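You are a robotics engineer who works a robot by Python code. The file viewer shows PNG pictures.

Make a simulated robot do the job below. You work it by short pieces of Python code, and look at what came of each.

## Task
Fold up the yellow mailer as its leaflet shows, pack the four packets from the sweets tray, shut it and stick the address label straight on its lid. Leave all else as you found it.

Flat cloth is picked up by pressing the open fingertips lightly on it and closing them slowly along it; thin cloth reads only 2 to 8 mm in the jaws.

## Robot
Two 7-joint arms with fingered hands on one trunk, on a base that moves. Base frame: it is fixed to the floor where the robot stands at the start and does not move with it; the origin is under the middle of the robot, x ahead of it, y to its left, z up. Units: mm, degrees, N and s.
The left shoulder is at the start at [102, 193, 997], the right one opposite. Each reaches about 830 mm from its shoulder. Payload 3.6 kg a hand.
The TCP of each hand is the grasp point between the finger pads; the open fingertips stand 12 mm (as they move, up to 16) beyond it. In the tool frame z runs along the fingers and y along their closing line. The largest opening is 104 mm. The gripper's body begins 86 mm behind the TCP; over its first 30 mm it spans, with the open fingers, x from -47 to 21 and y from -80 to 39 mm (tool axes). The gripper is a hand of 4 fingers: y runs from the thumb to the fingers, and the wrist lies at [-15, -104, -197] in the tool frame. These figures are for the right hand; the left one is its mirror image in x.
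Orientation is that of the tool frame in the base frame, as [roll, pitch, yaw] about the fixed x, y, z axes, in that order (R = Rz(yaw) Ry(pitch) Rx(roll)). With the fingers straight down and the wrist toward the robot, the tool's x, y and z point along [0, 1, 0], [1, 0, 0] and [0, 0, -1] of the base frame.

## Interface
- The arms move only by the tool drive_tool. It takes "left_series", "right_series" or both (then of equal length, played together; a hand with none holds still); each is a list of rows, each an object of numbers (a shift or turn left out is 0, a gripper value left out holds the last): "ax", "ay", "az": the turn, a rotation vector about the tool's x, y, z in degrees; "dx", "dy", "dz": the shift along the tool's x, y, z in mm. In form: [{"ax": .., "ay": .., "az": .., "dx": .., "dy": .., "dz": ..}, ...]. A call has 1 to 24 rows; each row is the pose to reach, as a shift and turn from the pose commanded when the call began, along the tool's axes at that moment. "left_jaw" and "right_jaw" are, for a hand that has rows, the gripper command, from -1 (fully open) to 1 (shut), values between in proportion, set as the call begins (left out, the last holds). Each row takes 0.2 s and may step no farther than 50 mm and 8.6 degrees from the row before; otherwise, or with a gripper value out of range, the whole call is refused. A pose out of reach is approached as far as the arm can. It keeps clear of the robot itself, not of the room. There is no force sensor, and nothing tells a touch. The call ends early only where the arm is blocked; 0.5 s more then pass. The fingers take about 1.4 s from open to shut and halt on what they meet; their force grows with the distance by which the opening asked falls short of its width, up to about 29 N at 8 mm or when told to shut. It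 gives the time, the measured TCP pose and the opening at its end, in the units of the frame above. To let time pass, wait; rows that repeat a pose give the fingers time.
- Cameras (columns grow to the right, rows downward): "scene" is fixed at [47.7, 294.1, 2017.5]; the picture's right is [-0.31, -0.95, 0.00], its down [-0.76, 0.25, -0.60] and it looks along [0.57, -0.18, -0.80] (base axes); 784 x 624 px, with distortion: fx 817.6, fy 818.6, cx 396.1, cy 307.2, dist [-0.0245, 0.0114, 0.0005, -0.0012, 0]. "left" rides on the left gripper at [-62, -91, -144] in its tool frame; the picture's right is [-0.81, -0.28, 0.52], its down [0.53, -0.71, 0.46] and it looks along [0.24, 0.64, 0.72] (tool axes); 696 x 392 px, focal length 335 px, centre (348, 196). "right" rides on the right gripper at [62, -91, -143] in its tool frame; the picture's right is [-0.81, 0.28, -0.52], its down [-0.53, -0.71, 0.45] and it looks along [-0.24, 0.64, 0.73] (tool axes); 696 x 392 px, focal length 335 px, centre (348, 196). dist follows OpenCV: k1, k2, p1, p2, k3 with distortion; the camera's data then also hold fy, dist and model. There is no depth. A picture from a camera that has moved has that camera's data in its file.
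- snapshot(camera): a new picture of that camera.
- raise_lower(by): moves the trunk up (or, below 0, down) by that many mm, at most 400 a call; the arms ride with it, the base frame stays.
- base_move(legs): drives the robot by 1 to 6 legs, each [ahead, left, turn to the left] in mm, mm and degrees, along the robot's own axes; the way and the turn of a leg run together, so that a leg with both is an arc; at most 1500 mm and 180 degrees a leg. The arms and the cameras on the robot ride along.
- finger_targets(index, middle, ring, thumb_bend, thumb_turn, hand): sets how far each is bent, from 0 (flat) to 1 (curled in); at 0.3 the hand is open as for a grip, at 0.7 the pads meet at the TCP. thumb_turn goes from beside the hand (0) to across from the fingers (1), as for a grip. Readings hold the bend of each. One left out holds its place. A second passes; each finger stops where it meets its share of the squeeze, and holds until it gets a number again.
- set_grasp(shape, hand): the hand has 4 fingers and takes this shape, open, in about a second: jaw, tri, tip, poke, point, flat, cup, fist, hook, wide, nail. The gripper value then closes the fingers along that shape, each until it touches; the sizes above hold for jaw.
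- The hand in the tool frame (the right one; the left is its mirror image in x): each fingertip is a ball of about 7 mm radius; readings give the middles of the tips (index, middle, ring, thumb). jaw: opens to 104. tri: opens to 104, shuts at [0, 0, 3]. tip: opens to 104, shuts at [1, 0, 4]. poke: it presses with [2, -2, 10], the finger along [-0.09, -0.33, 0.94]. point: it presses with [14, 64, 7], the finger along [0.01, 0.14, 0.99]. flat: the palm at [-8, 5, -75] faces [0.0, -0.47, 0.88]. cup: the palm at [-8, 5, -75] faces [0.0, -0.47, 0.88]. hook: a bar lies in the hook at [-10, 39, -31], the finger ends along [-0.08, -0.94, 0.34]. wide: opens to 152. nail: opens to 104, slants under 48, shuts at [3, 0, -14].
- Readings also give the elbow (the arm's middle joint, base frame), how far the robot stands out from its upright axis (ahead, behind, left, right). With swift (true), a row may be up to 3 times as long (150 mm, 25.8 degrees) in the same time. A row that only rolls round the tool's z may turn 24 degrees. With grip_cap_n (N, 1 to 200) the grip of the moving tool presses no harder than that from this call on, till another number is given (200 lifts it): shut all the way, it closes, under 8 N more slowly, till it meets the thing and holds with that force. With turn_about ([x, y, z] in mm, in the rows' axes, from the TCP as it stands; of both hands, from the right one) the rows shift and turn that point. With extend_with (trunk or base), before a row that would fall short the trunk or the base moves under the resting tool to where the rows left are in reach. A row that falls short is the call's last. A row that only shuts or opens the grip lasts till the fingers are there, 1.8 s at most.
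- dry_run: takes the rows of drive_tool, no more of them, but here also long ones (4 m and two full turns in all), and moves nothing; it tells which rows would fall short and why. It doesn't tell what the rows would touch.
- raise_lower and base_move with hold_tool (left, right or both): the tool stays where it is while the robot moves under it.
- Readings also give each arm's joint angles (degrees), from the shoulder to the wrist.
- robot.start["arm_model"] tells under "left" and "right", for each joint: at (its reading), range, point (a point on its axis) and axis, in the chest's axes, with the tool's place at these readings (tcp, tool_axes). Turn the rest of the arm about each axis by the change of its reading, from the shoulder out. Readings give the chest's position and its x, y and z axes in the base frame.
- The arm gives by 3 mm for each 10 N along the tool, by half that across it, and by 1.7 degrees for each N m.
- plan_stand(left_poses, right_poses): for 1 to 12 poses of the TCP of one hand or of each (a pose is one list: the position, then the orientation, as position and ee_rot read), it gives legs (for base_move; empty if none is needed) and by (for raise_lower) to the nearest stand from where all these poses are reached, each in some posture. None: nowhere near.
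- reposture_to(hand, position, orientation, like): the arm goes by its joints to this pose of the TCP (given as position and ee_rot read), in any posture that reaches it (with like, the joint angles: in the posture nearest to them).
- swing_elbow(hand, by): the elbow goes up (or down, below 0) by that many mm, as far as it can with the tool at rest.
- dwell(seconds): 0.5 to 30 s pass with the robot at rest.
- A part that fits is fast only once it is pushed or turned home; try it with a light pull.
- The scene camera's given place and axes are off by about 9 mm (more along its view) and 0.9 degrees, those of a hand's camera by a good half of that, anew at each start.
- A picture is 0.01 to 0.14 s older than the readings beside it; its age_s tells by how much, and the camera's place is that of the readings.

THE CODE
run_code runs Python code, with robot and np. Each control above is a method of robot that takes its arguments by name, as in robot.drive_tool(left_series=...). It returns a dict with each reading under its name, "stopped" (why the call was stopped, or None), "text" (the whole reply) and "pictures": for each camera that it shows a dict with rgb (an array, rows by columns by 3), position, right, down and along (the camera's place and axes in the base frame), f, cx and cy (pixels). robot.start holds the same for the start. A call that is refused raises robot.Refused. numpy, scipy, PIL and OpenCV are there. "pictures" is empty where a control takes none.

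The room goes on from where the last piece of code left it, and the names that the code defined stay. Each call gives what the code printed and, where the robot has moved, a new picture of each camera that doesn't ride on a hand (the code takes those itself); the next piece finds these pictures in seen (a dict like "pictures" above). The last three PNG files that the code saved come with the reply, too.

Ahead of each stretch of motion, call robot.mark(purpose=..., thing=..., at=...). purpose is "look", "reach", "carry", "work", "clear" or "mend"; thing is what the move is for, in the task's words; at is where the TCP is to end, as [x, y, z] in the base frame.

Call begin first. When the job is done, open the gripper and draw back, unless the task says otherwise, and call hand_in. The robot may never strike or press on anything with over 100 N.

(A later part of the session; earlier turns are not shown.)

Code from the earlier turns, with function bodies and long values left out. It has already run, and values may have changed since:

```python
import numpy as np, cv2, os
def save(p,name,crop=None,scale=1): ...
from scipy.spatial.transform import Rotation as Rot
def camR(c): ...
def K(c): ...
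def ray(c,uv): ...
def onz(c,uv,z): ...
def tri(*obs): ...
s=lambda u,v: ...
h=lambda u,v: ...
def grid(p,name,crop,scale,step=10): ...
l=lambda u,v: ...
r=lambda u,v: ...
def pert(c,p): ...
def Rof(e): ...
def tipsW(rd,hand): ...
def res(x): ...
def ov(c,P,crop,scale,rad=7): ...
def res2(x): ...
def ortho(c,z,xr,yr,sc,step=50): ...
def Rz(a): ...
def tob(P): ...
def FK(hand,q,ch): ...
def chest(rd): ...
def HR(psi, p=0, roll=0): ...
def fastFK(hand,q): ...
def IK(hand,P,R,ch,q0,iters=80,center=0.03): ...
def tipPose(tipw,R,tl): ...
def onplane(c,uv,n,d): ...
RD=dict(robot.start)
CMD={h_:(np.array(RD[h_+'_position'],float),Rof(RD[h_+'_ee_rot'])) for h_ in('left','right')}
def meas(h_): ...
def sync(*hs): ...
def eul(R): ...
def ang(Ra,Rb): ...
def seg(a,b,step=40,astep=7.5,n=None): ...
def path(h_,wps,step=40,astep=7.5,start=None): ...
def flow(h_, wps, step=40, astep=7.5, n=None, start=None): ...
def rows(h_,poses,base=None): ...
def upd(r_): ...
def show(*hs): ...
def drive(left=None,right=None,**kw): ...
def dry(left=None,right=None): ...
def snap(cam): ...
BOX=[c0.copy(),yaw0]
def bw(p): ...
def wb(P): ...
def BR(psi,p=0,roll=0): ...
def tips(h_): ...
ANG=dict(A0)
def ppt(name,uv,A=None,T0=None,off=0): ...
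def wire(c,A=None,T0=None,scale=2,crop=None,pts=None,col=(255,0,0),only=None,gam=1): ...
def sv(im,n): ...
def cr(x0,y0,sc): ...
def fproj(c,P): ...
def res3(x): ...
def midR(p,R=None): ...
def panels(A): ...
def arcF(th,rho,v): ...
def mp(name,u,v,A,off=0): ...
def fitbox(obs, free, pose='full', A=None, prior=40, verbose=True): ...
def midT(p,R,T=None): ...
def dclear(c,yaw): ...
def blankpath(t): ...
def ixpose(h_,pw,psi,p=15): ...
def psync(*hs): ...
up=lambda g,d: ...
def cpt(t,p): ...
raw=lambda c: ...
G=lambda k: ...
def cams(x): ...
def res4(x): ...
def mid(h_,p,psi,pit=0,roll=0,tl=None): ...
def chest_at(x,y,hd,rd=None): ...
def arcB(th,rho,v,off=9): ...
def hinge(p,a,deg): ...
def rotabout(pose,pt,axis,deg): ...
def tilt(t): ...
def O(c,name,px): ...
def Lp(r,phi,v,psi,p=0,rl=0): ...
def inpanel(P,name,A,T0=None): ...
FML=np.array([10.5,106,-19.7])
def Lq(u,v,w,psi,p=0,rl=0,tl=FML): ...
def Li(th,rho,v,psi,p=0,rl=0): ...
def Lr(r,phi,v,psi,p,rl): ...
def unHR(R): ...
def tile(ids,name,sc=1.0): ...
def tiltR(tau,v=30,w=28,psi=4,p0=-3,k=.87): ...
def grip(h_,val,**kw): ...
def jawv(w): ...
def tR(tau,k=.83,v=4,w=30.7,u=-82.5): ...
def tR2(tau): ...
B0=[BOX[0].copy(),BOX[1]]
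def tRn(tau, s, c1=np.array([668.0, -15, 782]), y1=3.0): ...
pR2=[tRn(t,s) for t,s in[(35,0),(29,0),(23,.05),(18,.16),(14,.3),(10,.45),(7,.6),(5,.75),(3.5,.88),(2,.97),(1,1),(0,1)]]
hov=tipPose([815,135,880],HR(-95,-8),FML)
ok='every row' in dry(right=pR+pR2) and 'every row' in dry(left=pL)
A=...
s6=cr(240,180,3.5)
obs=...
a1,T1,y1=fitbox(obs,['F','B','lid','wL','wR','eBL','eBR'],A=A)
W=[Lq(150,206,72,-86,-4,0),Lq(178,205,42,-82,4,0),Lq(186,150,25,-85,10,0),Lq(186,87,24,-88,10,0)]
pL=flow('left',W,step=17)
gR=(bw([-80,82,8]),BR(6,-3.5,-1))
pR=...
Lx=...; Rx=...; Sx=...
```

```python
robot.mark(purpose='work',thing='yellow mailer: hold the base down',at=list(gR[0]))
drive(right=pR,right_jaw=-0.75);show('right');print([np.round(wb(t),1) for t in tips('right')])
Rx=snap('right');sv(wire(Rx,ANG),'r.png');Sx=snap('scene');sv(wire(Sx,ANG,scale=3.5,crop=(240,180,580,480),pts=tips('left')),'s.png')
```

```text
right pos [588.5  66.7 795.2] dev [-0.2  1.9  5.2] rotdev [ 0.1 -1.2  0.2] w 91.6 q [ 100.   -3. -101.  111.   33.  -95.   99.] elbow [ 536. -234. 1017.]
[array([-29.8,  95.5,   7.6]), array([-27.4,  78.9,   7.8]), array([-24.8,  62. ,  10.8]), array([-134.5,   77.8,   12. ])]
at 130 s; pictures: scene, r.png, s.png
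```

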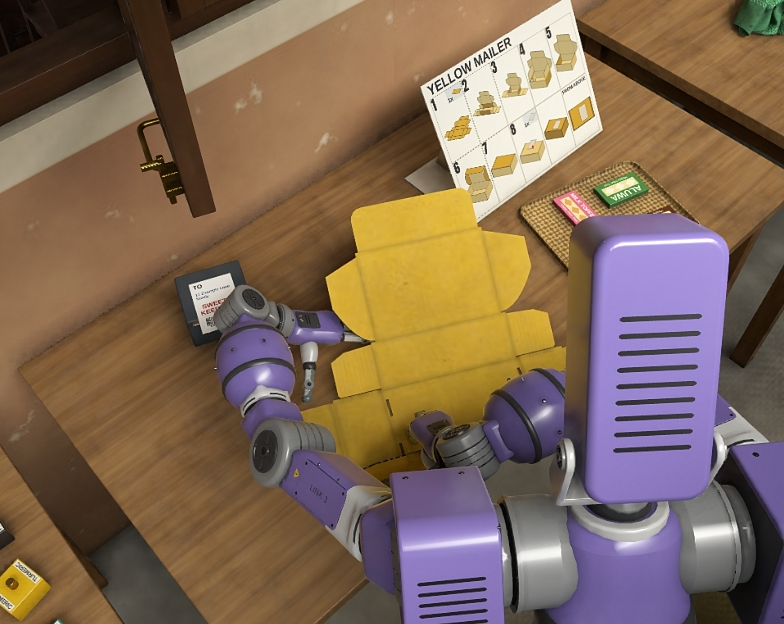

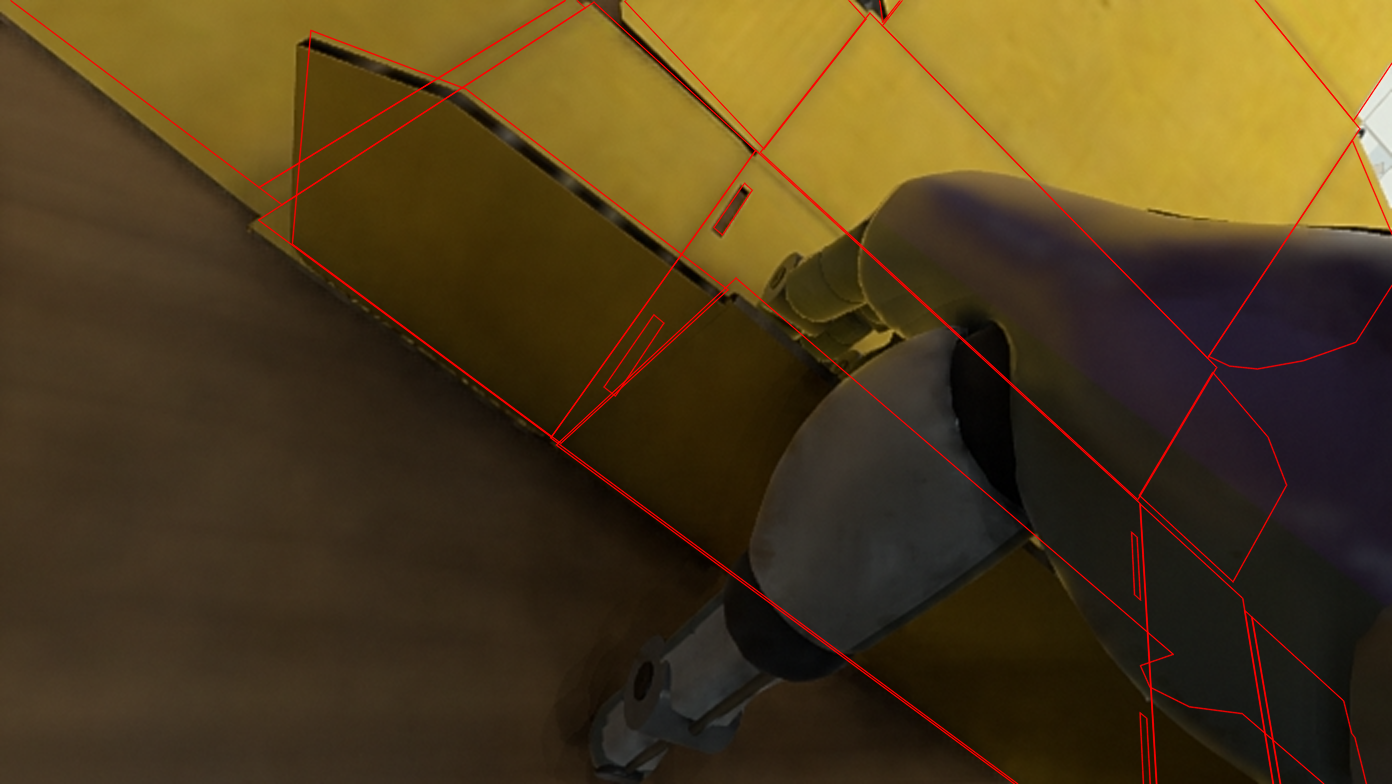

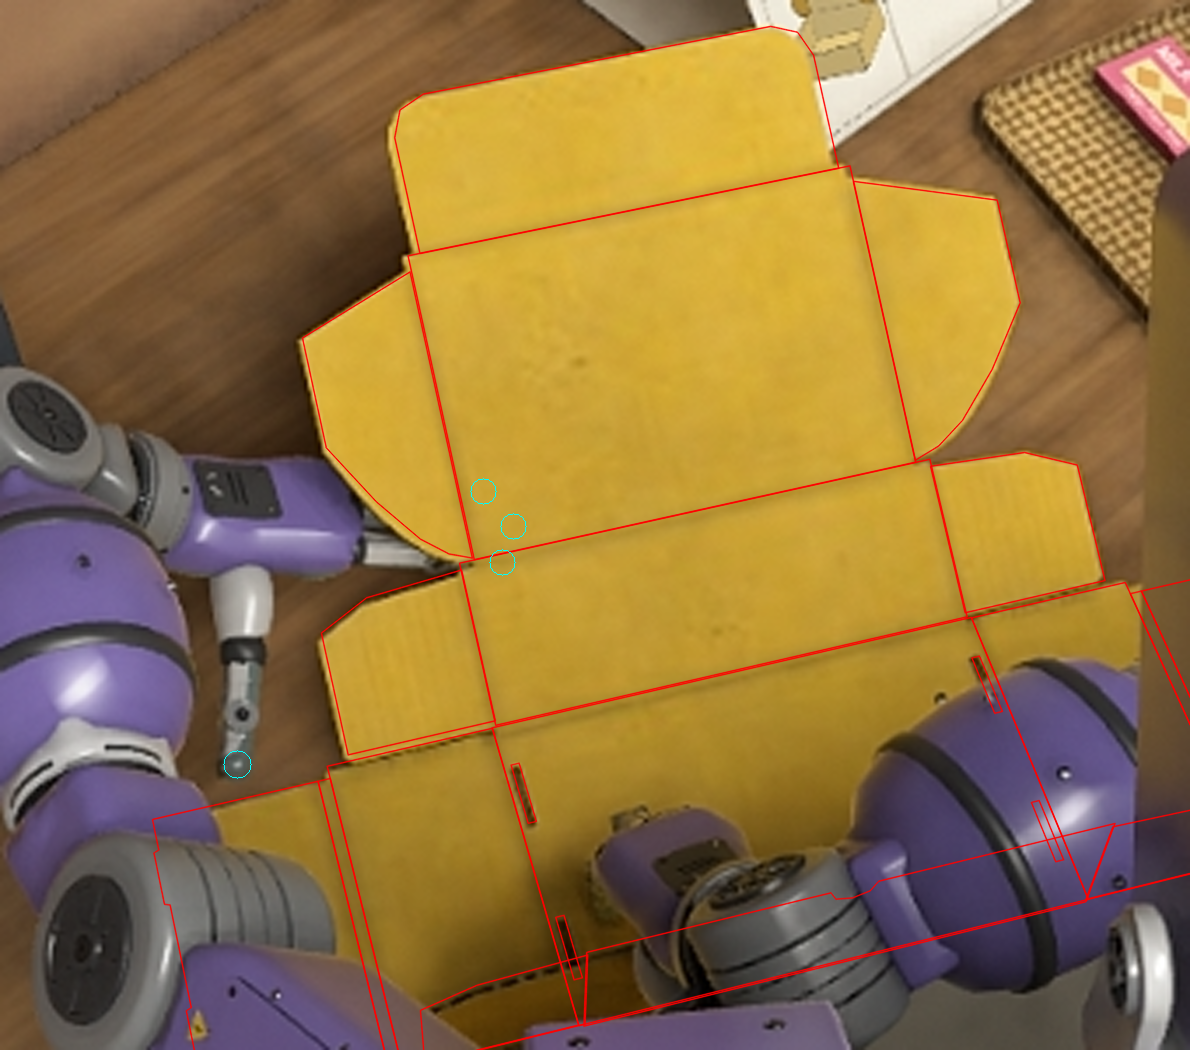

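```python
psync('left')
def Lsw(th,rho=85,v=96):
    psi=np.interp(th,[25,50,80,140],[-88,-92,-92,-91]);p=np.interp(th,[25,45,75,110],[10,15,12,3]);return Li(th,rho,v,psi,p,0)
pL=[Lsw(t) for t in np.arange(30,106,7.5)]
if 'every row' in dry(left=pL):
    robot.mark(purpose='work',thing='yellow mailer: fold the back wall up',at=list(pL[-1][0]))
    drive(left=pL,right=[up(CMD['right'],-1.5)]);show()
    Sx=snap('scene');Lx=snap('left');Rx=snap('right')
    A=dict(ANG);A.update(B=103)
    sv(wire(Sx,A,scale=3.5,crop=(240,180,580,480),pts=tips('left')),'s.png');sv(wire(Lx,A,pts=tips('left')),'l.png');sv(wire(Rx,A),'r.png')
    print([np.round(wb(t),1) for t in tips('left')])
```

```text
every row is in reach
left fingertips at the last pose, as now bent (base frame): [[739.0, 71.0, 867.0], [761.0, 59.0, 861.0], [783.0, 65.0, 866.0], [662.0, 232.0, 908.0]]
left pos [759.2 162.7 835.9] dev [ 1.3 -2.3  2.5] rotdev [-0.1  0.4 -0.1] w 169.9 q [ 63.  50. -18.  84.  94. -91. -69.] elbow [511. 357. 970.]
right pos [588.1  66.5 795.3] dev [-0.6  1.7  6.8] rotdev [-0.  -1.8  0.1] w 92.1 q [  99.   -3. -100.  111.   32.  -97.   98.] elbow [ 532. -236. 1009.]
[array([71.1, 93.8, 89.6]), array([92.2, 85.1, 80.6]), array([115.1,  93.4,  85.3]), array([-17.5, 251.6, 126.8])]
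at 133 s; pictures: scene, s.png, l.png, r.png
```

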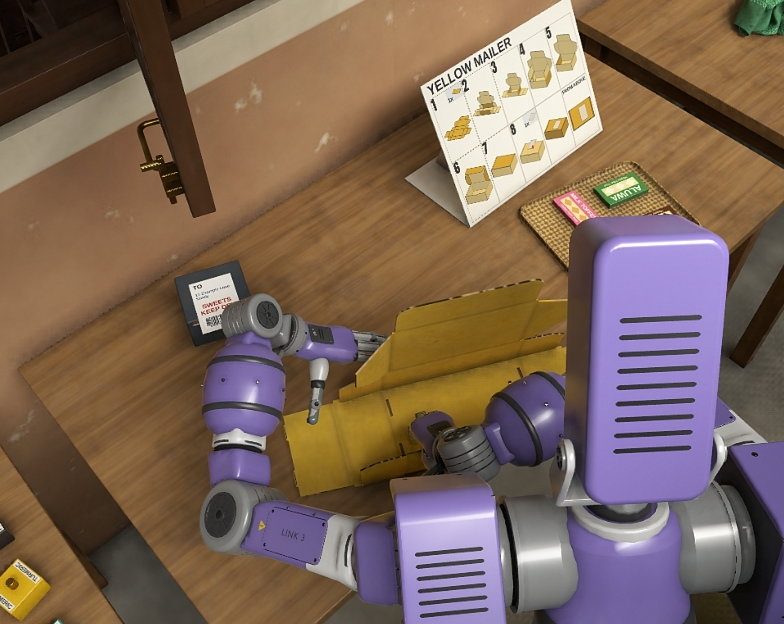

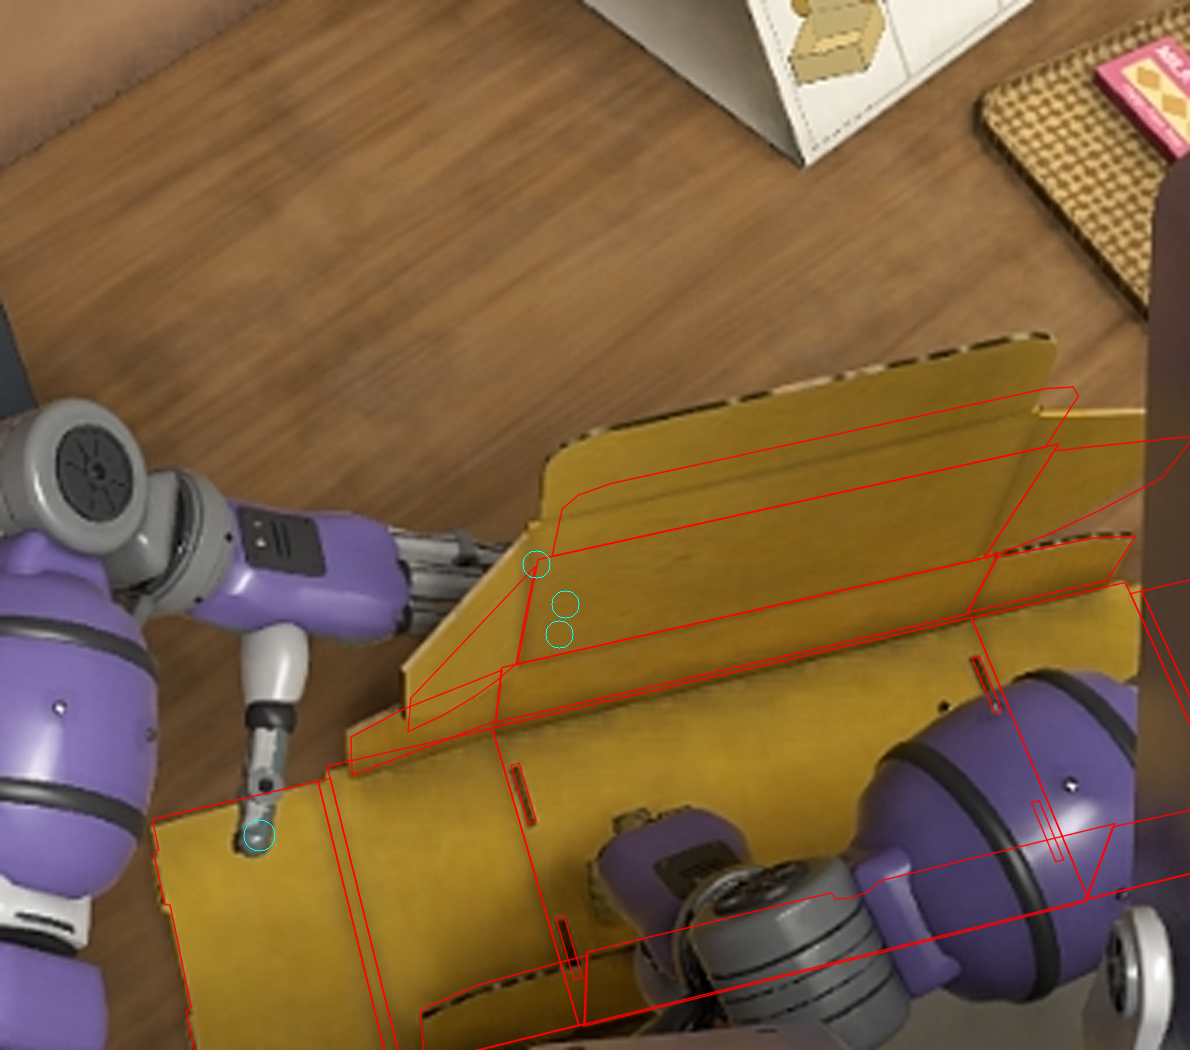

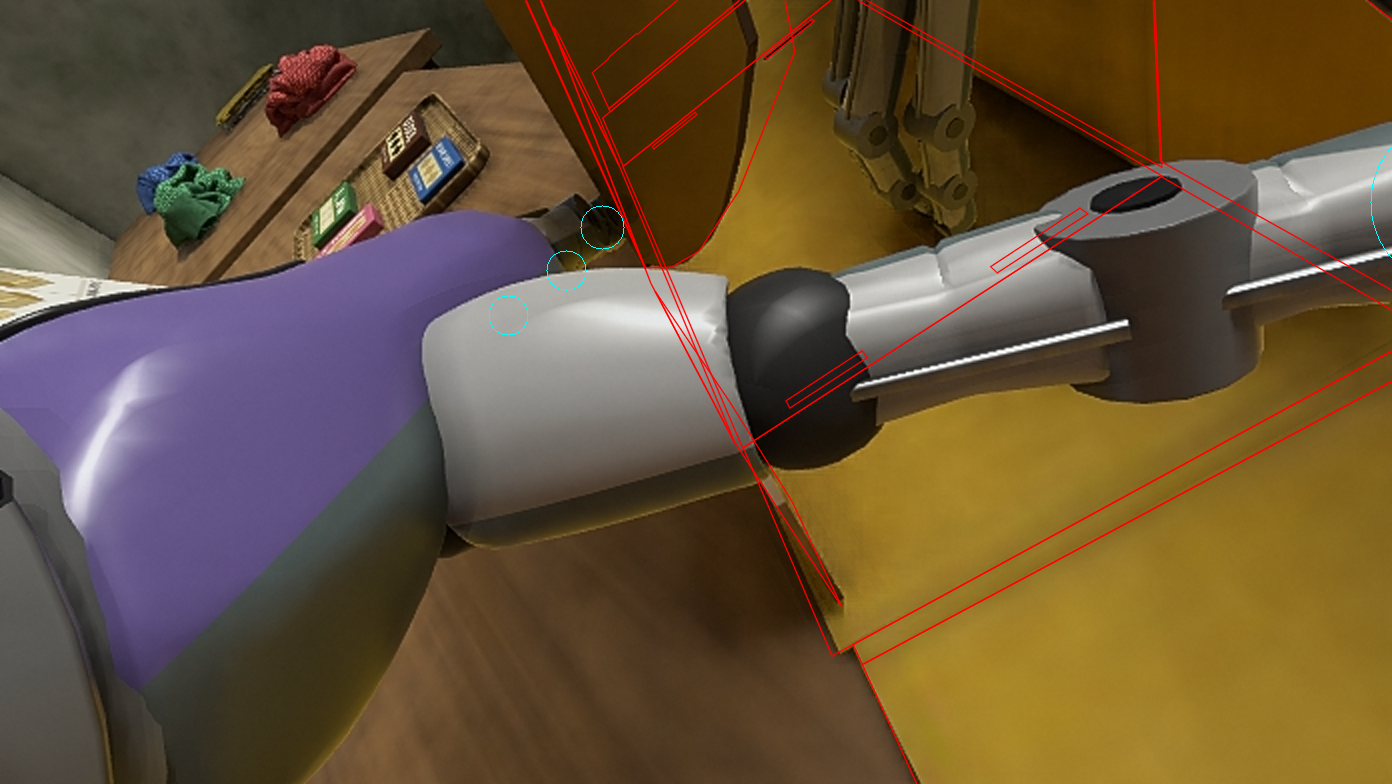

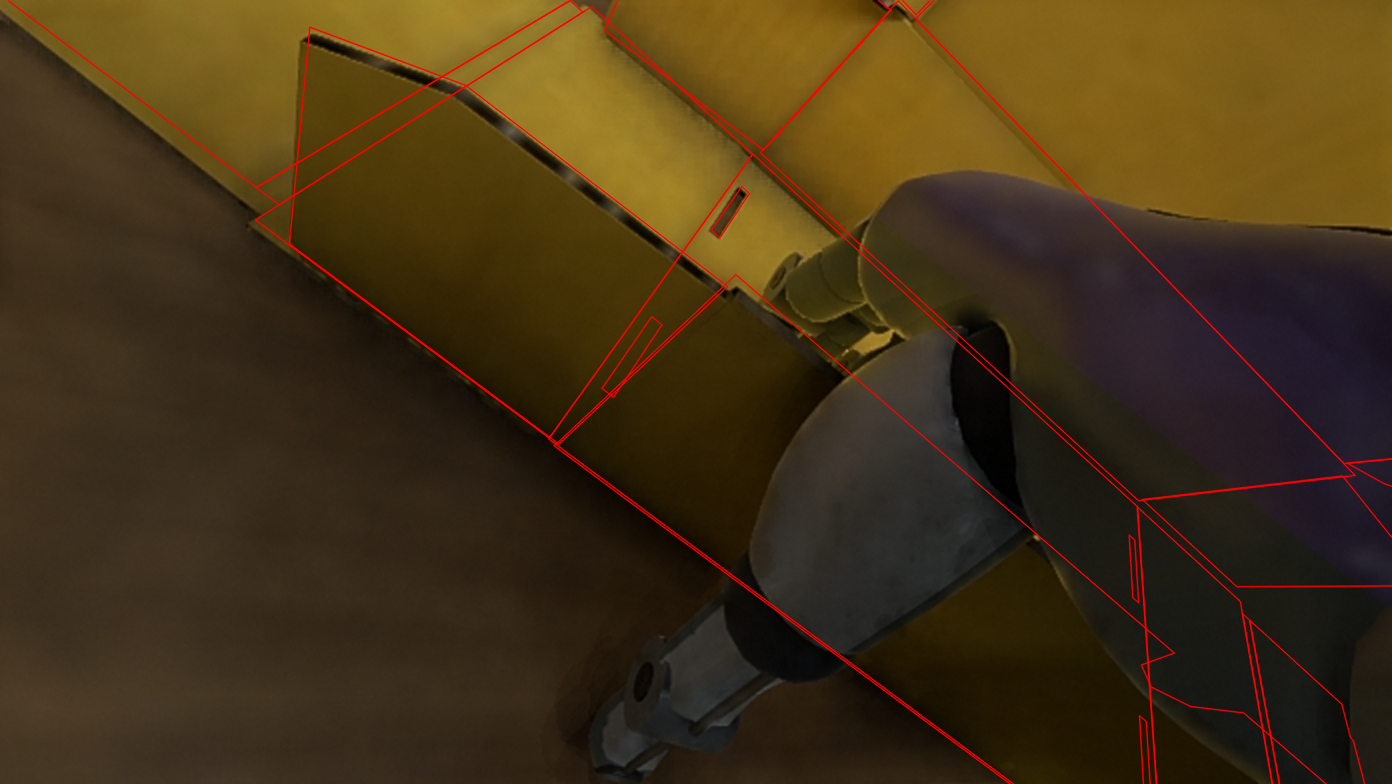

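```python
pL=[Lsw(t,rho=83) for t in (112,119,126,132,137,141)]
if 'every row' in dry(left=pL):
    drive(left=pL);show();print([np.round(wb(t),1) for t in tips('left')])
    Sm=snap('scene');Lm=snap('left');Rm_=snap('right')
    A=dict(ANG);A.update(B=137,lid=-5)
    sv(wire(Lm,A,pts=tips('left')),'l.png')
    pL=[Lsw(t,rho=83) for t in (131,120,109,98,88,78)]
    drive(left=pL)
    Sx=snap('scene');Lx=snap('left');Rx=snap('right')
    A=dict(ANG);A.update(B=90,lid=0)
    sv(wire(Sx,A,scale=3.5,crop=(240,180,580,480),pts=tips('left')),'s.png');sv(wire(Rx,A),'r.png')
```

```text
every row is in reach
left fingertips at the last pose, as now bent (base frame): [[691.0, 75.0, 841.0], [715.0, 62.0, 836.0], [738.0, 69.0, 841.0], [614.0, 233.0, 886.0]]
left pos [712.7 165.7 815.2] dev [ 1.2 -2.9  4.8] rotdev [-0.9  0.5  0.4] w 169.9 q [ 50.  55. -13.  96.  95. -85. -66.] elbow [472. 383. 965.]
right pos [588.3  66.9 795.3] dev [-0.4  2.1  6.8] rotdev [-0.  -1.9  0.2] w 93.9 q [  99.   -3. -100.  111.   32.  -97.   98.] elbow [ 532. -236. 1009.]
[array([29.4, 95.8, 63.3]), array([47.6, 85.2, 59. ]), array([70.4, 93.9, 63.8]), array([-65.3, 249.3, 106.6])]
at 137 s; pictures: scene, l.png, s.png, r.png
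```

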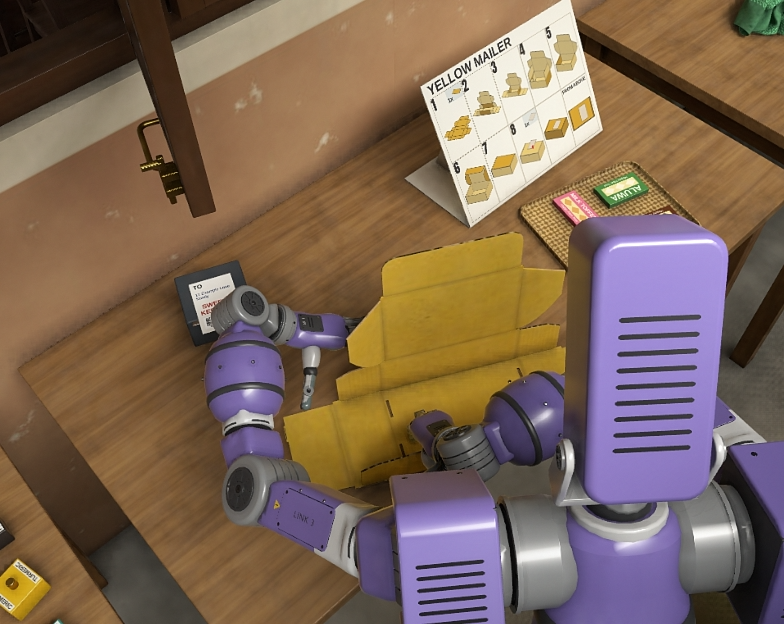

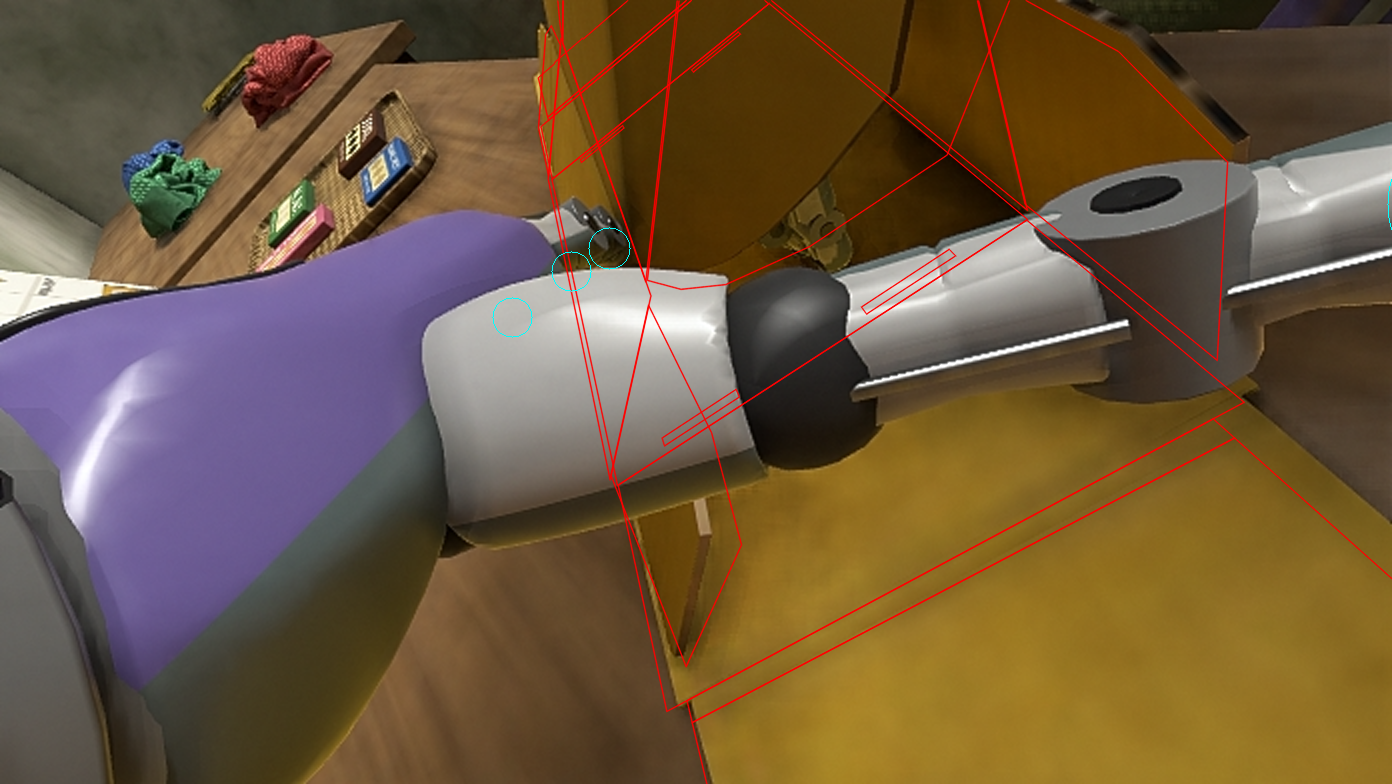

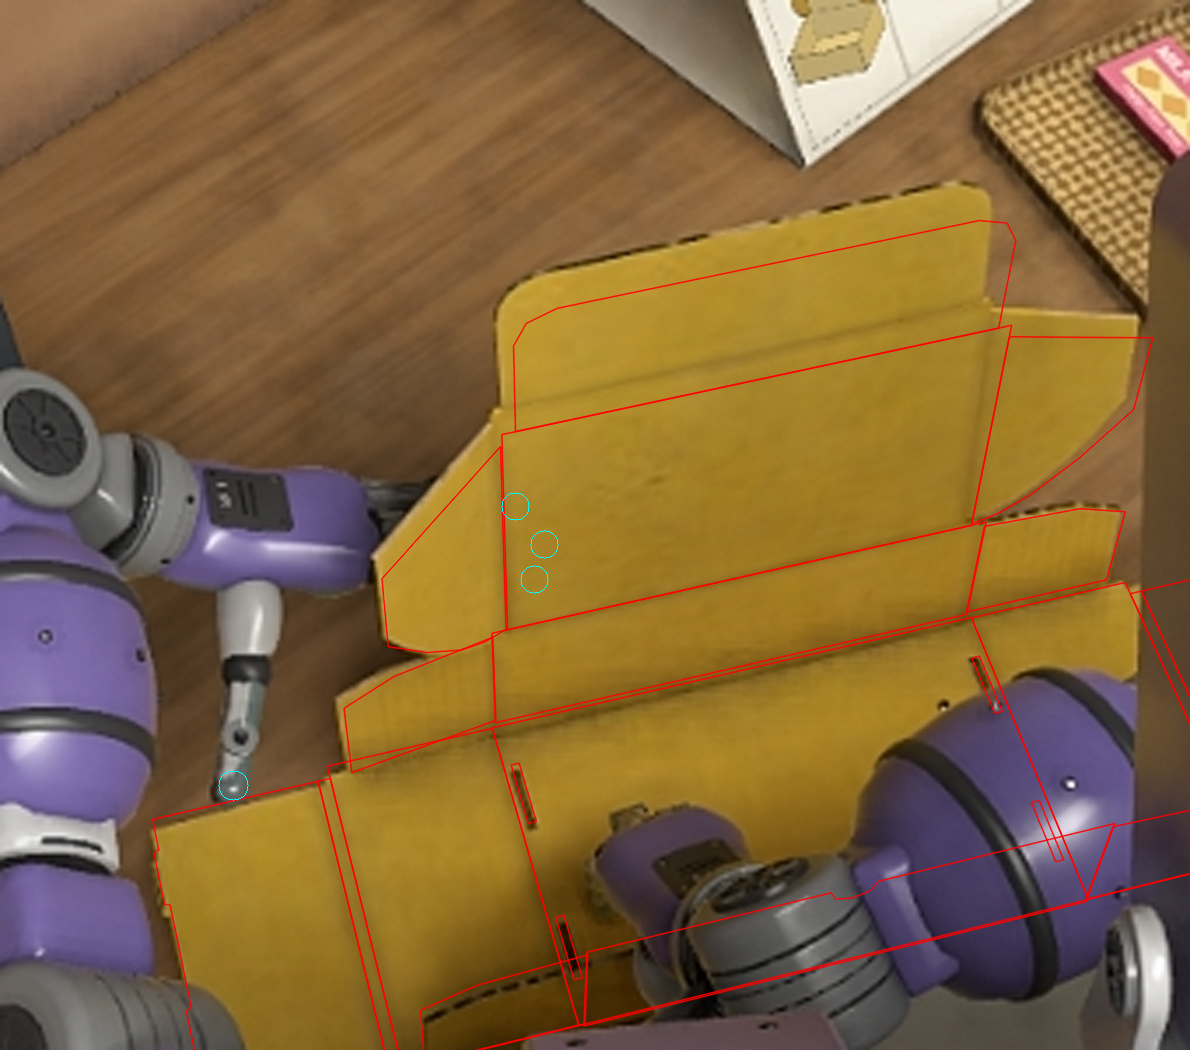

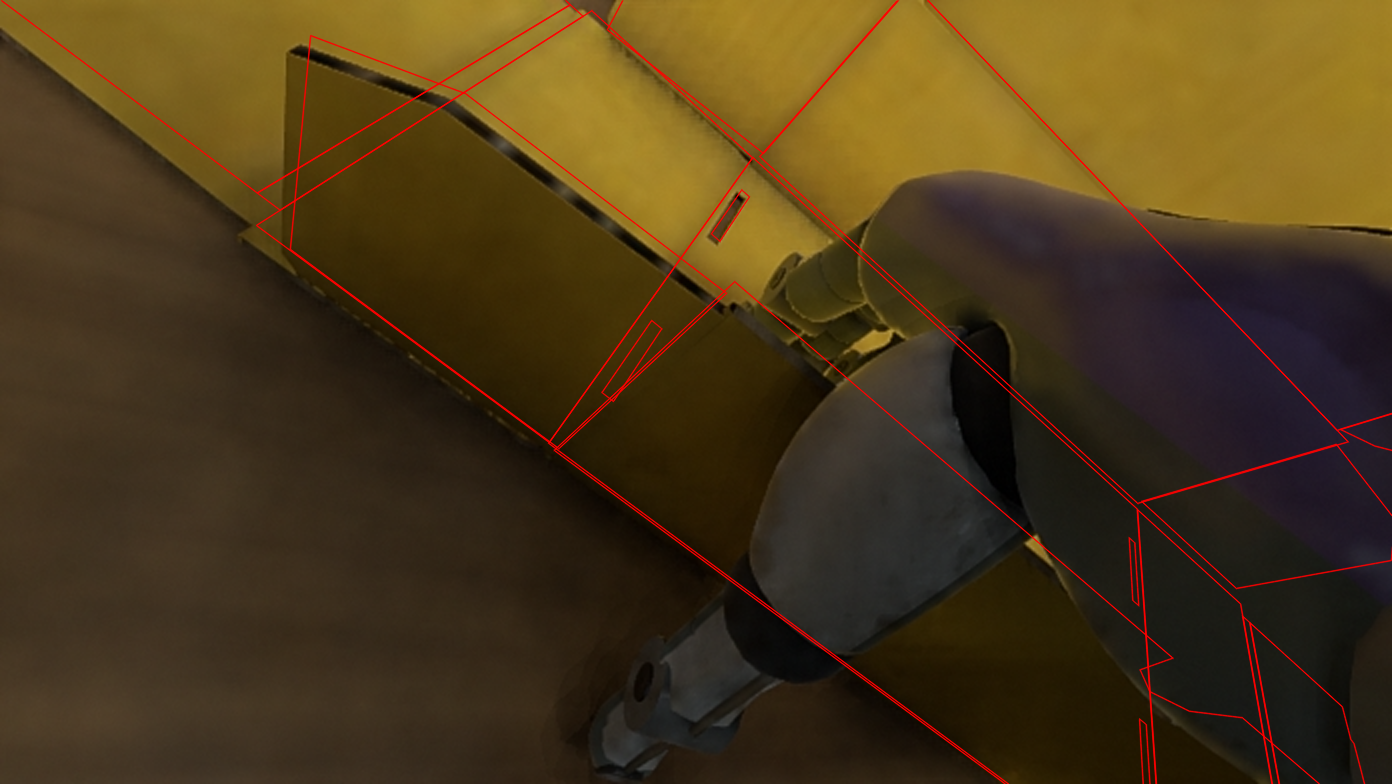

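```python
obs=[O(Sx,n,s6(*p)) for n,p in dict(lidLtop=(493,410),lidRtop=(990,299),wingL1=(374,555),wingR1=(1136,317),earLB=(336,697),earRB=(1118,507),lidR=(973,522),slotLB=(523,796),flapLB=(153,825),sideLB=(328,773),slotRB=(986,684),earLF=(423,1018)).items()]
obs+=[O(Rx,n,h(*p)) for n,p in dict(frontL=(733,305),earLF=(288,52),sideLF=(238,237),slotLB=(726,217),cLB=(752,161)).items()]
a1,T1,y1=fitbox(obs,['F','B','lid','wL','wR','eBL','eBR','eFL'],A=A,pose='flat')
BOX[0]=np.r_[T1[0][:2],782.];BOX[1]=y1;U=Rz(BOX[1])[:,0];V=Rz(BOX[1])[:,1]
sv(wire(Sx,a1,T1,scale=3.5,crop=(240,180,580,480),pts=tips('left')),'s.png');sv(wire(Lx,a1,T1,pts=tips('left')),'l.png')
A=dict(a1);A.update(B=133,lid=-6);sv(wire(Sm,A,T1,scale=3.5,crop=(240,230,580,530)),'m.png')
```

```text
pos [661.3 -21.7 782.4] roll,pitch [ 0.1 -0. ] yaw -2.57 {'F': (87.7, 0.5), 'B': (89.5, 1.6), 'lid': (-5.9, 2.5), 'wL': (30.7, 1.6), 'wR': (0.7, 2.0), 'eBL': (-0.4, 1.9), 'eBR': (-1.9, 1.9), 'eFL': (-0.3, 0.4)}
res [0.1 0.8 0.  0.7 0.3 0.6 1.3 1.1 1.6 1.1 0.4 1.2 0.7 0.2 1.3 0.4 0.8]
at 137 s; pictures: s.png, l.png, m.png
```

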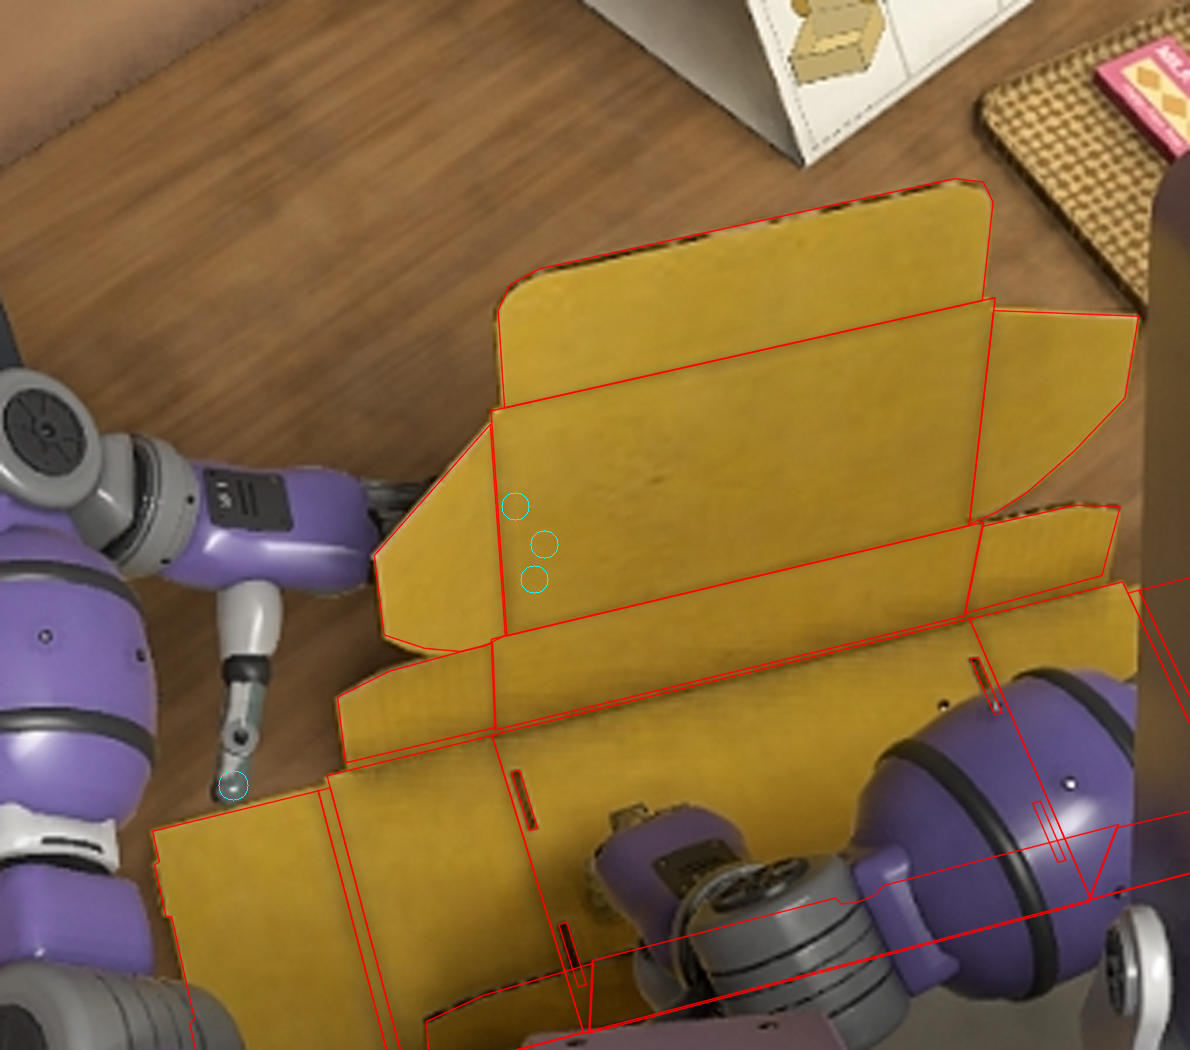

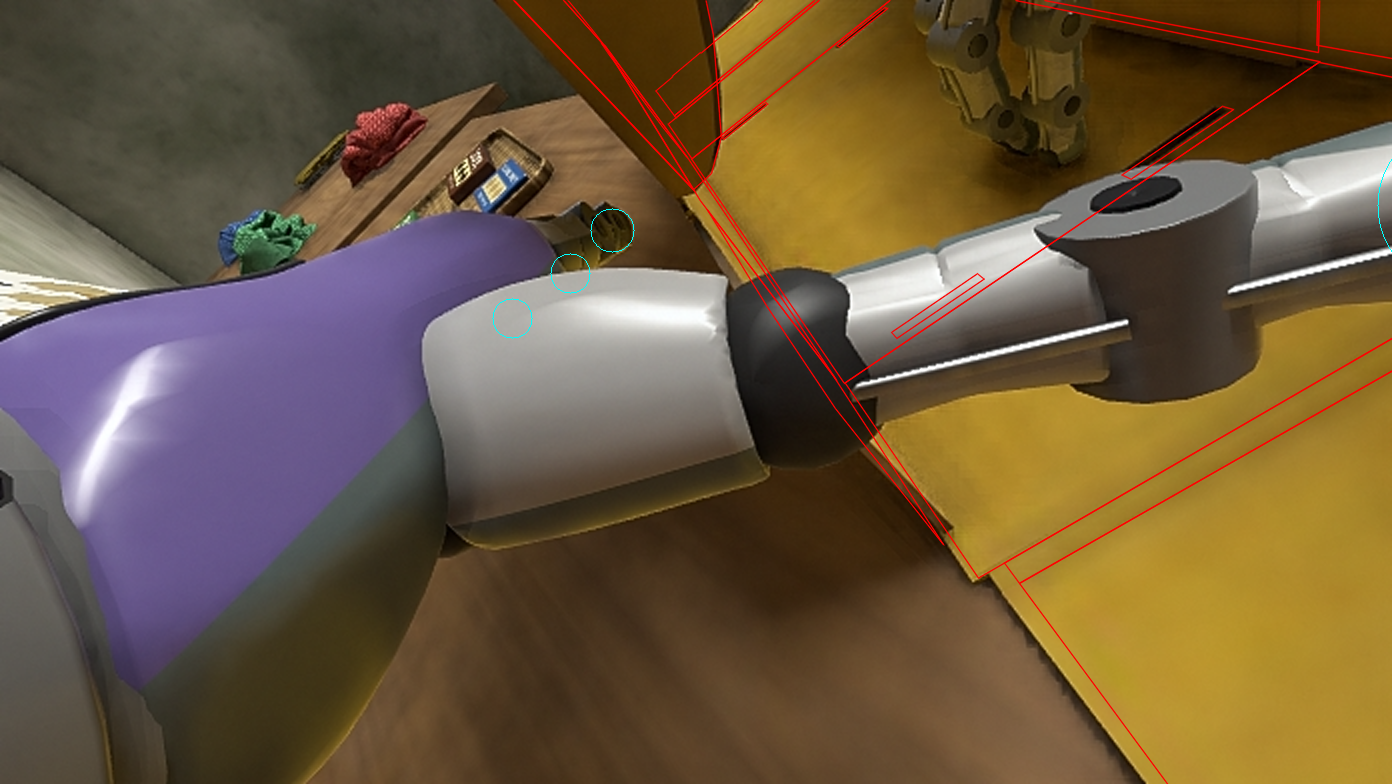

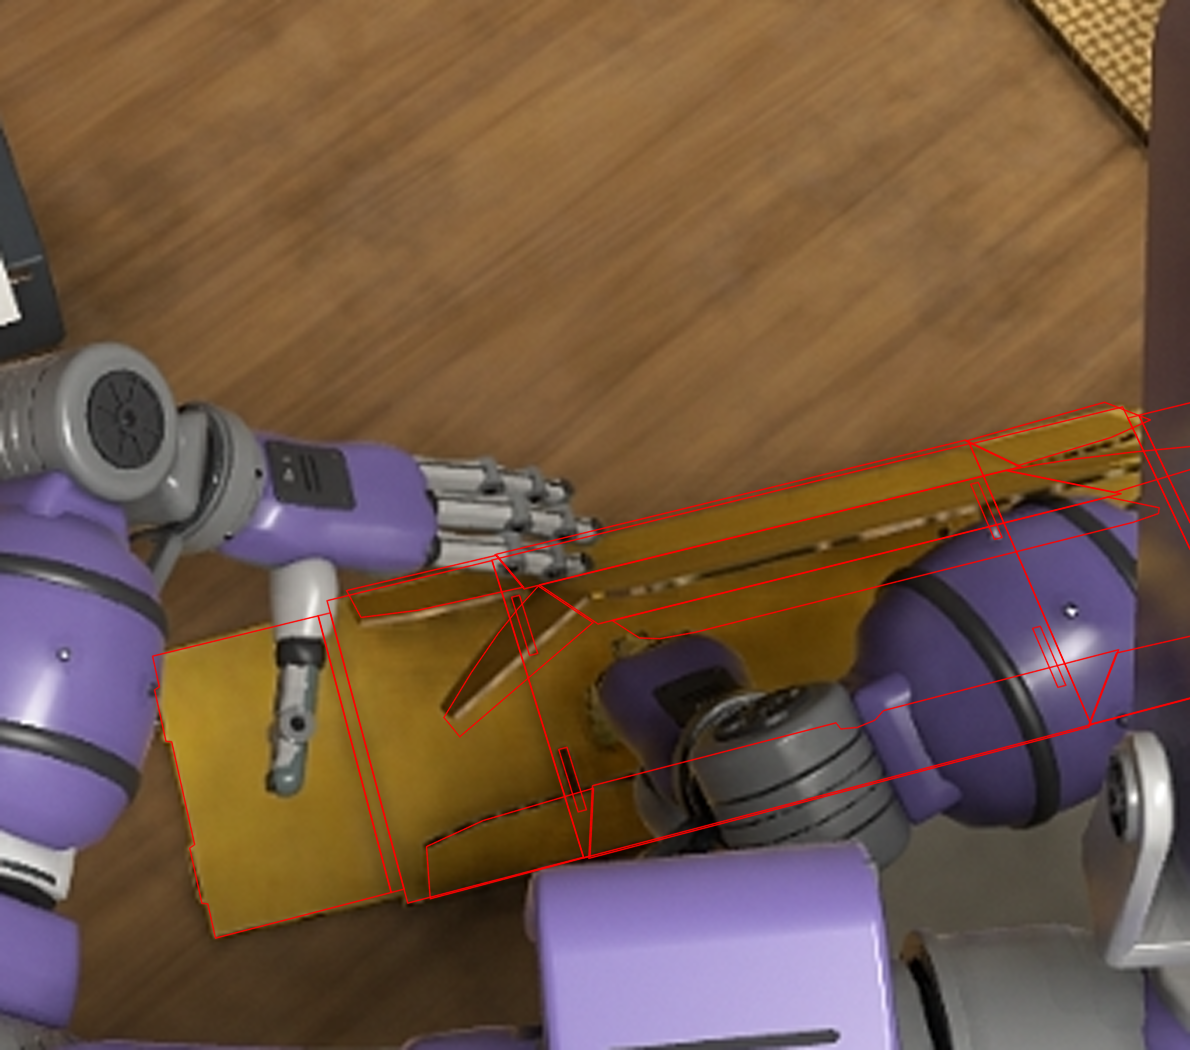

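```python
ANG.update(F=88,B=89.5,lid=-6,wL=31,wR=1,eBL=0,eBR=0,eFL=0,eFR=0)
FT=np.array([[12.1,96.5,-24.8],[-10.5,106,-20],[-32.6,97.3,-23.6]])
def jawtips(w):
    y=w/2+7;return np.array([[6,y,3.5],[-11,y,4],[-28,y+1,0],[0,-y-1,2.5]])
TH_AS=np.array([96,-57,-78.]);TH_AC=np.array([2,-78,-7.])
def spheres(h_,pose,tp):
    # tp: four tips in the right hand's tool frame
    S=[];tp=np.array(tp,float)
    def cap(n,a,b,r0,r1,k):
        for t in np.linspace(0,1,k): S.append((n,np.array(a)+(np.array(b)-np.array(a))*t,r0+(r1-r0)*t))
    for n,x,t in zip(('index','middle','ring'),(10,-11,-32),tp[:3]):
        m=np.array([x,32,-64.]);L=np.linalg.norm(t-m);d=(t-m)/L;nrm=np.array([0,d[2],-d[1]]);b=np.sqrt(max(0,86**2-L**2))*.36 if t[1]<90 else 0
        k1=m+(t-m)*.47+nrm*b;k2=m+(t-m)*.78+nrm*b*.7
        cap(n,m,k1,9,9,4);cap(n,k1,k2,9,8,3);cap(n+'tip',k2,t,8,7,3)
    t=tp[3];b0=np.array([0,-38,-88.]) if t[0]<30 else np.array([15,-38,-92.]);k1=b0+(t-b0)*.5+([0,-8,0] if t[0]<30 and t[1]>-70 else [0,0,0])
    cap('thenar',b0,k1,17,12,4);cap('thumb',k1,t,10,7,5)
    for x in(-27,2): cap('palm',[x,20,-80],[x*.6-5,-45,-124],19,22,5)
    cap('flange',[-13,-58,-142],[-15,-85,-175],33,38,3);S.append(('wrist',np.array([-15,-104,-197.]),56));S.append(('cam',np.array([62,-91,-143.]),22))
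    mi=np.array([1,1,1.]) if h_=='right' else np.array([-1,1,1.])
    return [s[0] for s in S],np.array([pose[0]+pose[1]@(s[1]*mi) for s in S]),np.array([s[2] for s in S])
def polyd(P,T,pl):
    q=(P-T[:3,3])@T[:3,:3];q[:,2]+=1;pl=np.array(pl,'f4')
    d=np.array([max(0,-cv2.pointPolygonTest(pl,(float(a),float(b)),True)) for a,b in q[:,:2]]);return np.hypot(d,q[:,2])-1
def clear(h_,pose,tp,A,thr=8,other=None,skip=(),elb=None):
    N,C,Rr=spheres(h_,pose,tp)
    if elb is not None:
        w=pose[0]+pose[1]@np.array([-15 if h_=='right' else 15,-104,-197.]);d=(elb-w)/np.linalg.norm(elb-w)
        for s_,r_ in((70,52),(115,60),(160,52),(220,42),(280,45)): N=N+['fore'];C=np.vstack([C,w+d*s_]);Rr=np.r_[Rr,r_]
    Pb=wb(C);o=[]
    for n,(T,pl) in panels(A).items():
        if n.startswith('slot') or n in skip: continue
        d=polyd(Pb.copy(),T,pl)-Rr;i=d.argmin()
        if d[i]<thr: o.append(f'{n}:{N[i]} {d[i]:.0f}')
    if other is not None:
        N2,C2,R2=other;D=np.linalg.norm(C[:,None]-C2[None],axis=2)-Rr[:,None]-R2[None];i,j=np.unravel_index(D.argmin(),D.shape)
        if D[i,j]<thr+12: o.append(f'HAND {N[i]}-{N2[j]} {D[i,j]:.0f}')
    return o
def earpose(h_,fb,e,rm,psi,p,w=32,off=9,rl=0):
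    # fb: +1 back ear, -1 front ear; psi, as for the left hand (mirrored for the right)
    sv_=1 if h_=='left' else -1;R=BR(psi*sv_,p,rl*sv_);mi=np.array([-sv_,1,1.]);t=np.radians(e)
    H=np.array([fb*82.3,sv_*123,0]);d=np.array([-fb*np.sin(t),sv_*np.cos(t),0]);n=np.array([fb*np.cos(t),sv_*np.sin(t),0])
    rel=[(R@((f-FT[1])*mi))@Rz(BOX[1]) for f in FT];dn=min(r@n for r in rel if rm+r@d<80)
    return tipPose(bw(H+d*rm+n*(off-dn)+[0,0,w]),R,FT[1]*mi)
def earpath(h_,fb,es):
    if fb>0: f=lambda e:earpose(h_,fb,e,np.interp(e,[0,45,90,135],[48,40,48,55]),np.interp(e,[0,45,90,140],[-90,-88,-78,-58]),np.interp(e,[0,90],[-18,-24]))
    else: f=lambda e:earpose(h_,fb,e,np.interp(e,[0,45,90,140],[48,40,50,70]),np.interp(e,[0,45,90,140],[-90,-92,-98,-108]),np.interp(e,[0,90],[-22,-28]))
    return [f(e) for e in es]
gR=(bw([-15,-35,5.5]),BR(90,0));tpF=np.vstack([FT,TH_AS]);ch=chest(RD)
q,e,pts=IK('right',*gR,ch,RD['right_joint angles']);print('R',np.round(q),round(e,1),clear('right',up(gR,7),jawtips(104),ANG,skip=('base',),elb=pts[3]))
oR=spheres('right',up(gR,7),jawtips(104));q=RD['left_joint angles'];A=dict(ANG)
for fb,k in((1,'eBL'),(-1,'eFL')):
    es=[-12,0,25,45,70,90,115,140]
    for e_,g in zip(es,earpath('left',fb,es)):
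        A[k]=max(0,e_);q,er,pts=IK('left',*g,ch,q);print(k,e_,np.round(wb(g[0]+g[1]@FML)),np.round(q),round(er,1),clear('left',g,tpF,A,other=oR,elb=pts[3]))
    A[k]=90
```

```text
R [ 89.  26. -75.  97.  83. -63. -38.] 0.0 []
eBL -12 [124. 163.  32.] [ 93.  63. -65.  80.  96. -80. -67.] 0.0 ['eBL:index 8']
eBL 0 [114. 171.  32.] [ 93.  66. -66.  83.  97. -79. -67.] 0.0 ['eBL:index -3']
eBL 25 [ 88. 174.  32.] [ 91.  71. -66.  91.  96. -77. -62.] 0.0 ['eBL:indextip -2']
eBL 45 [ 69. 166.  32.] [ 90.  74. -66.  99.  94. -76. -56.] 0.0 ['eBL:indextip -2']
eBL 70 [ 45. 151.  32.] [ 87.  77. -65. 109.  90. -74. -43.] 0.0 ['eBL:indextip -1']
eBL 90 [ 34. 132.  32.] [ 88.  77. -66. 116.  87. -74. -31.] 0.0 ['eBL:middletip -1']
eBL 115 [ 31. 109.  32.] [ 88.  76. -67. 122.  82. -74. -13.] 0.0 ['eBL:middletip -1']
eBL 140 [39. 87. 32.] [ 91.  73. -71. 125.  77. -75.   4.] 0.0 ['eBL:ringtip -1']
eFL -12 [-124.  163.   32.] [ 70. 105. -64. 139.  91. -55. -46.] 0.0 ['eFL:ring 5']
eFL 0 [-113.  171.   32.] [ 65. 105. -60. 137.  93. -54. -48.] 0.0 ['eFL:ring -5']
eFL 25 [-88. 174.  32.] [ 61. 100. -51. 132.  93. -60. -49.] 0.0 ['eFL:ringtip -3']
eFL 45 [-69. 166.  32.] [ 58.  94. -43. 129.  91. -67. -47.] 0.0 ['eFL:ringtip -2']
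eFL 70 [-44. 151.  32.] [ 70.  84. -50. 125.  88. -77. -46.] 0.0 ['eFL:ringtip -2']
eFL 90 [-32. 132.  32.] [ 87.  79. -65. 123.  87. -80. -45.] 0.0 ['eFL:middletip -1']
eFL 115 [-24. 106.  32.] [ 97.  73. -74. 120.  87. -81. -47.] 0.0 ['eFL:middletip -1', 'eBL:ring -3']
eFL 140 [-25.  80.  32.] [101.  68. -79. 119.  87. -81. -47.] 0.0 ['eFL:indextip -0']
at 137 s; pictures: none, as the robot has not moved
```

```python
psync('left','right')
def chk(h_,p,tp,A,other=None,skip=(),thr=6):
    for i,g in enumerate(p):
        c=clear(h_,g,tp,A,thr=thr,other=other,skip=skip)
        if c: print(' row',i,c)
a=CMD['right']
pR=flow('right',[(bw([-80,76,60]),BR(12,-3)),(bw([-72,55,108]),BR(32,-2)),(bw([-35,5,108]),BR(65,0)),(bw([-15,-33,60]),BR(88,0)),up(gR,14)],step=30,astep=8)+seg(up(gR,14),gR,n=3)
e0=earpath('left',1,[-10])[0]
pL=flow('left',[Lq(132,125,62,-91,-3,0),e0],step=12,astep=4)
print(len(pR),len(pL));chk('right',pR,jawtips(104),ANG,skip=('base',));chk('left',pL,tpF,ANG)
pE=earpath('left',1,np.arange(0,141,10))
if 'every row' in dry(right=pR,left=pL+pE):
    robot.mark(purpose='reach',thing='yellow mailer: back left ear, and hold the base',at=list(e0[0]))
    drive(right=pR,left=[CMD['left']]*(len(pR)-len(pL)-1)+pL,right_jaw=-1.0);show()
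    print([np.round(wb(t),1) for t in tips('right')],[np.round(wb(t),1) for t in tips('left')])
    Sx=snap('scene');Lx=snap('left');Rx=snap('right')
    sv(wire(Sx,ANG,scale=3.5,crop=(240,180,580,480),pts=tips('left')),'s.png');sv(wire(Lx,ANG,pts=tips('left')),'l.png');sv(wire(Rx,ANG),'r.png')
```

```text
16 8
every row is in reach
left fingertips at the last pose, as now bent (base frame): [[681.0, 57.0, 824.0], [703.0, 64.0, 813.0], [720.0, 80.0, 821.0], [544.0, 115.0, 931.0]]
right fingertips at the last pose, as now bent (base frame): [[638.0, -5.0, 777.0], [655.0, -5.0, 777.0], [672.0, -6.0, 780.0], [640.0, -112.0, 778.0]]
left pos [782.6 244.1 828.2] dev [-3.  -0.5  0.5] rotdev [ 0.   0.2 -0.2] w 169.2 q [ 72.  53. -27.  81.  78. -97. -68.] elbow [528. 363. 998.]
right pos [641.5 -54.2 791.5] dev [-3.2  1.7  4. ] rotdev [ 1.6 -0.7  0.3] w 97.2 q [100.  28. -89.  98.  93. -51. -39.] elbow [ 478. -394. 1023.]
[array([-24.3,  24.8,   7.7]), array([-8.3, 25.1,  8.7]), array([ 9.6, 26.2, 10. ]), array([-18.7, -93.6,   6.6])] [array([ 96.4, 169.4,  41.7]), array([119.5, 164. ,  31.1]), array([142.2, 170.4,  38.9]), array([  5.5, 298.1, 135.7])]
at 141 s; pictures: scene, s.png, l.png, r.png
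```

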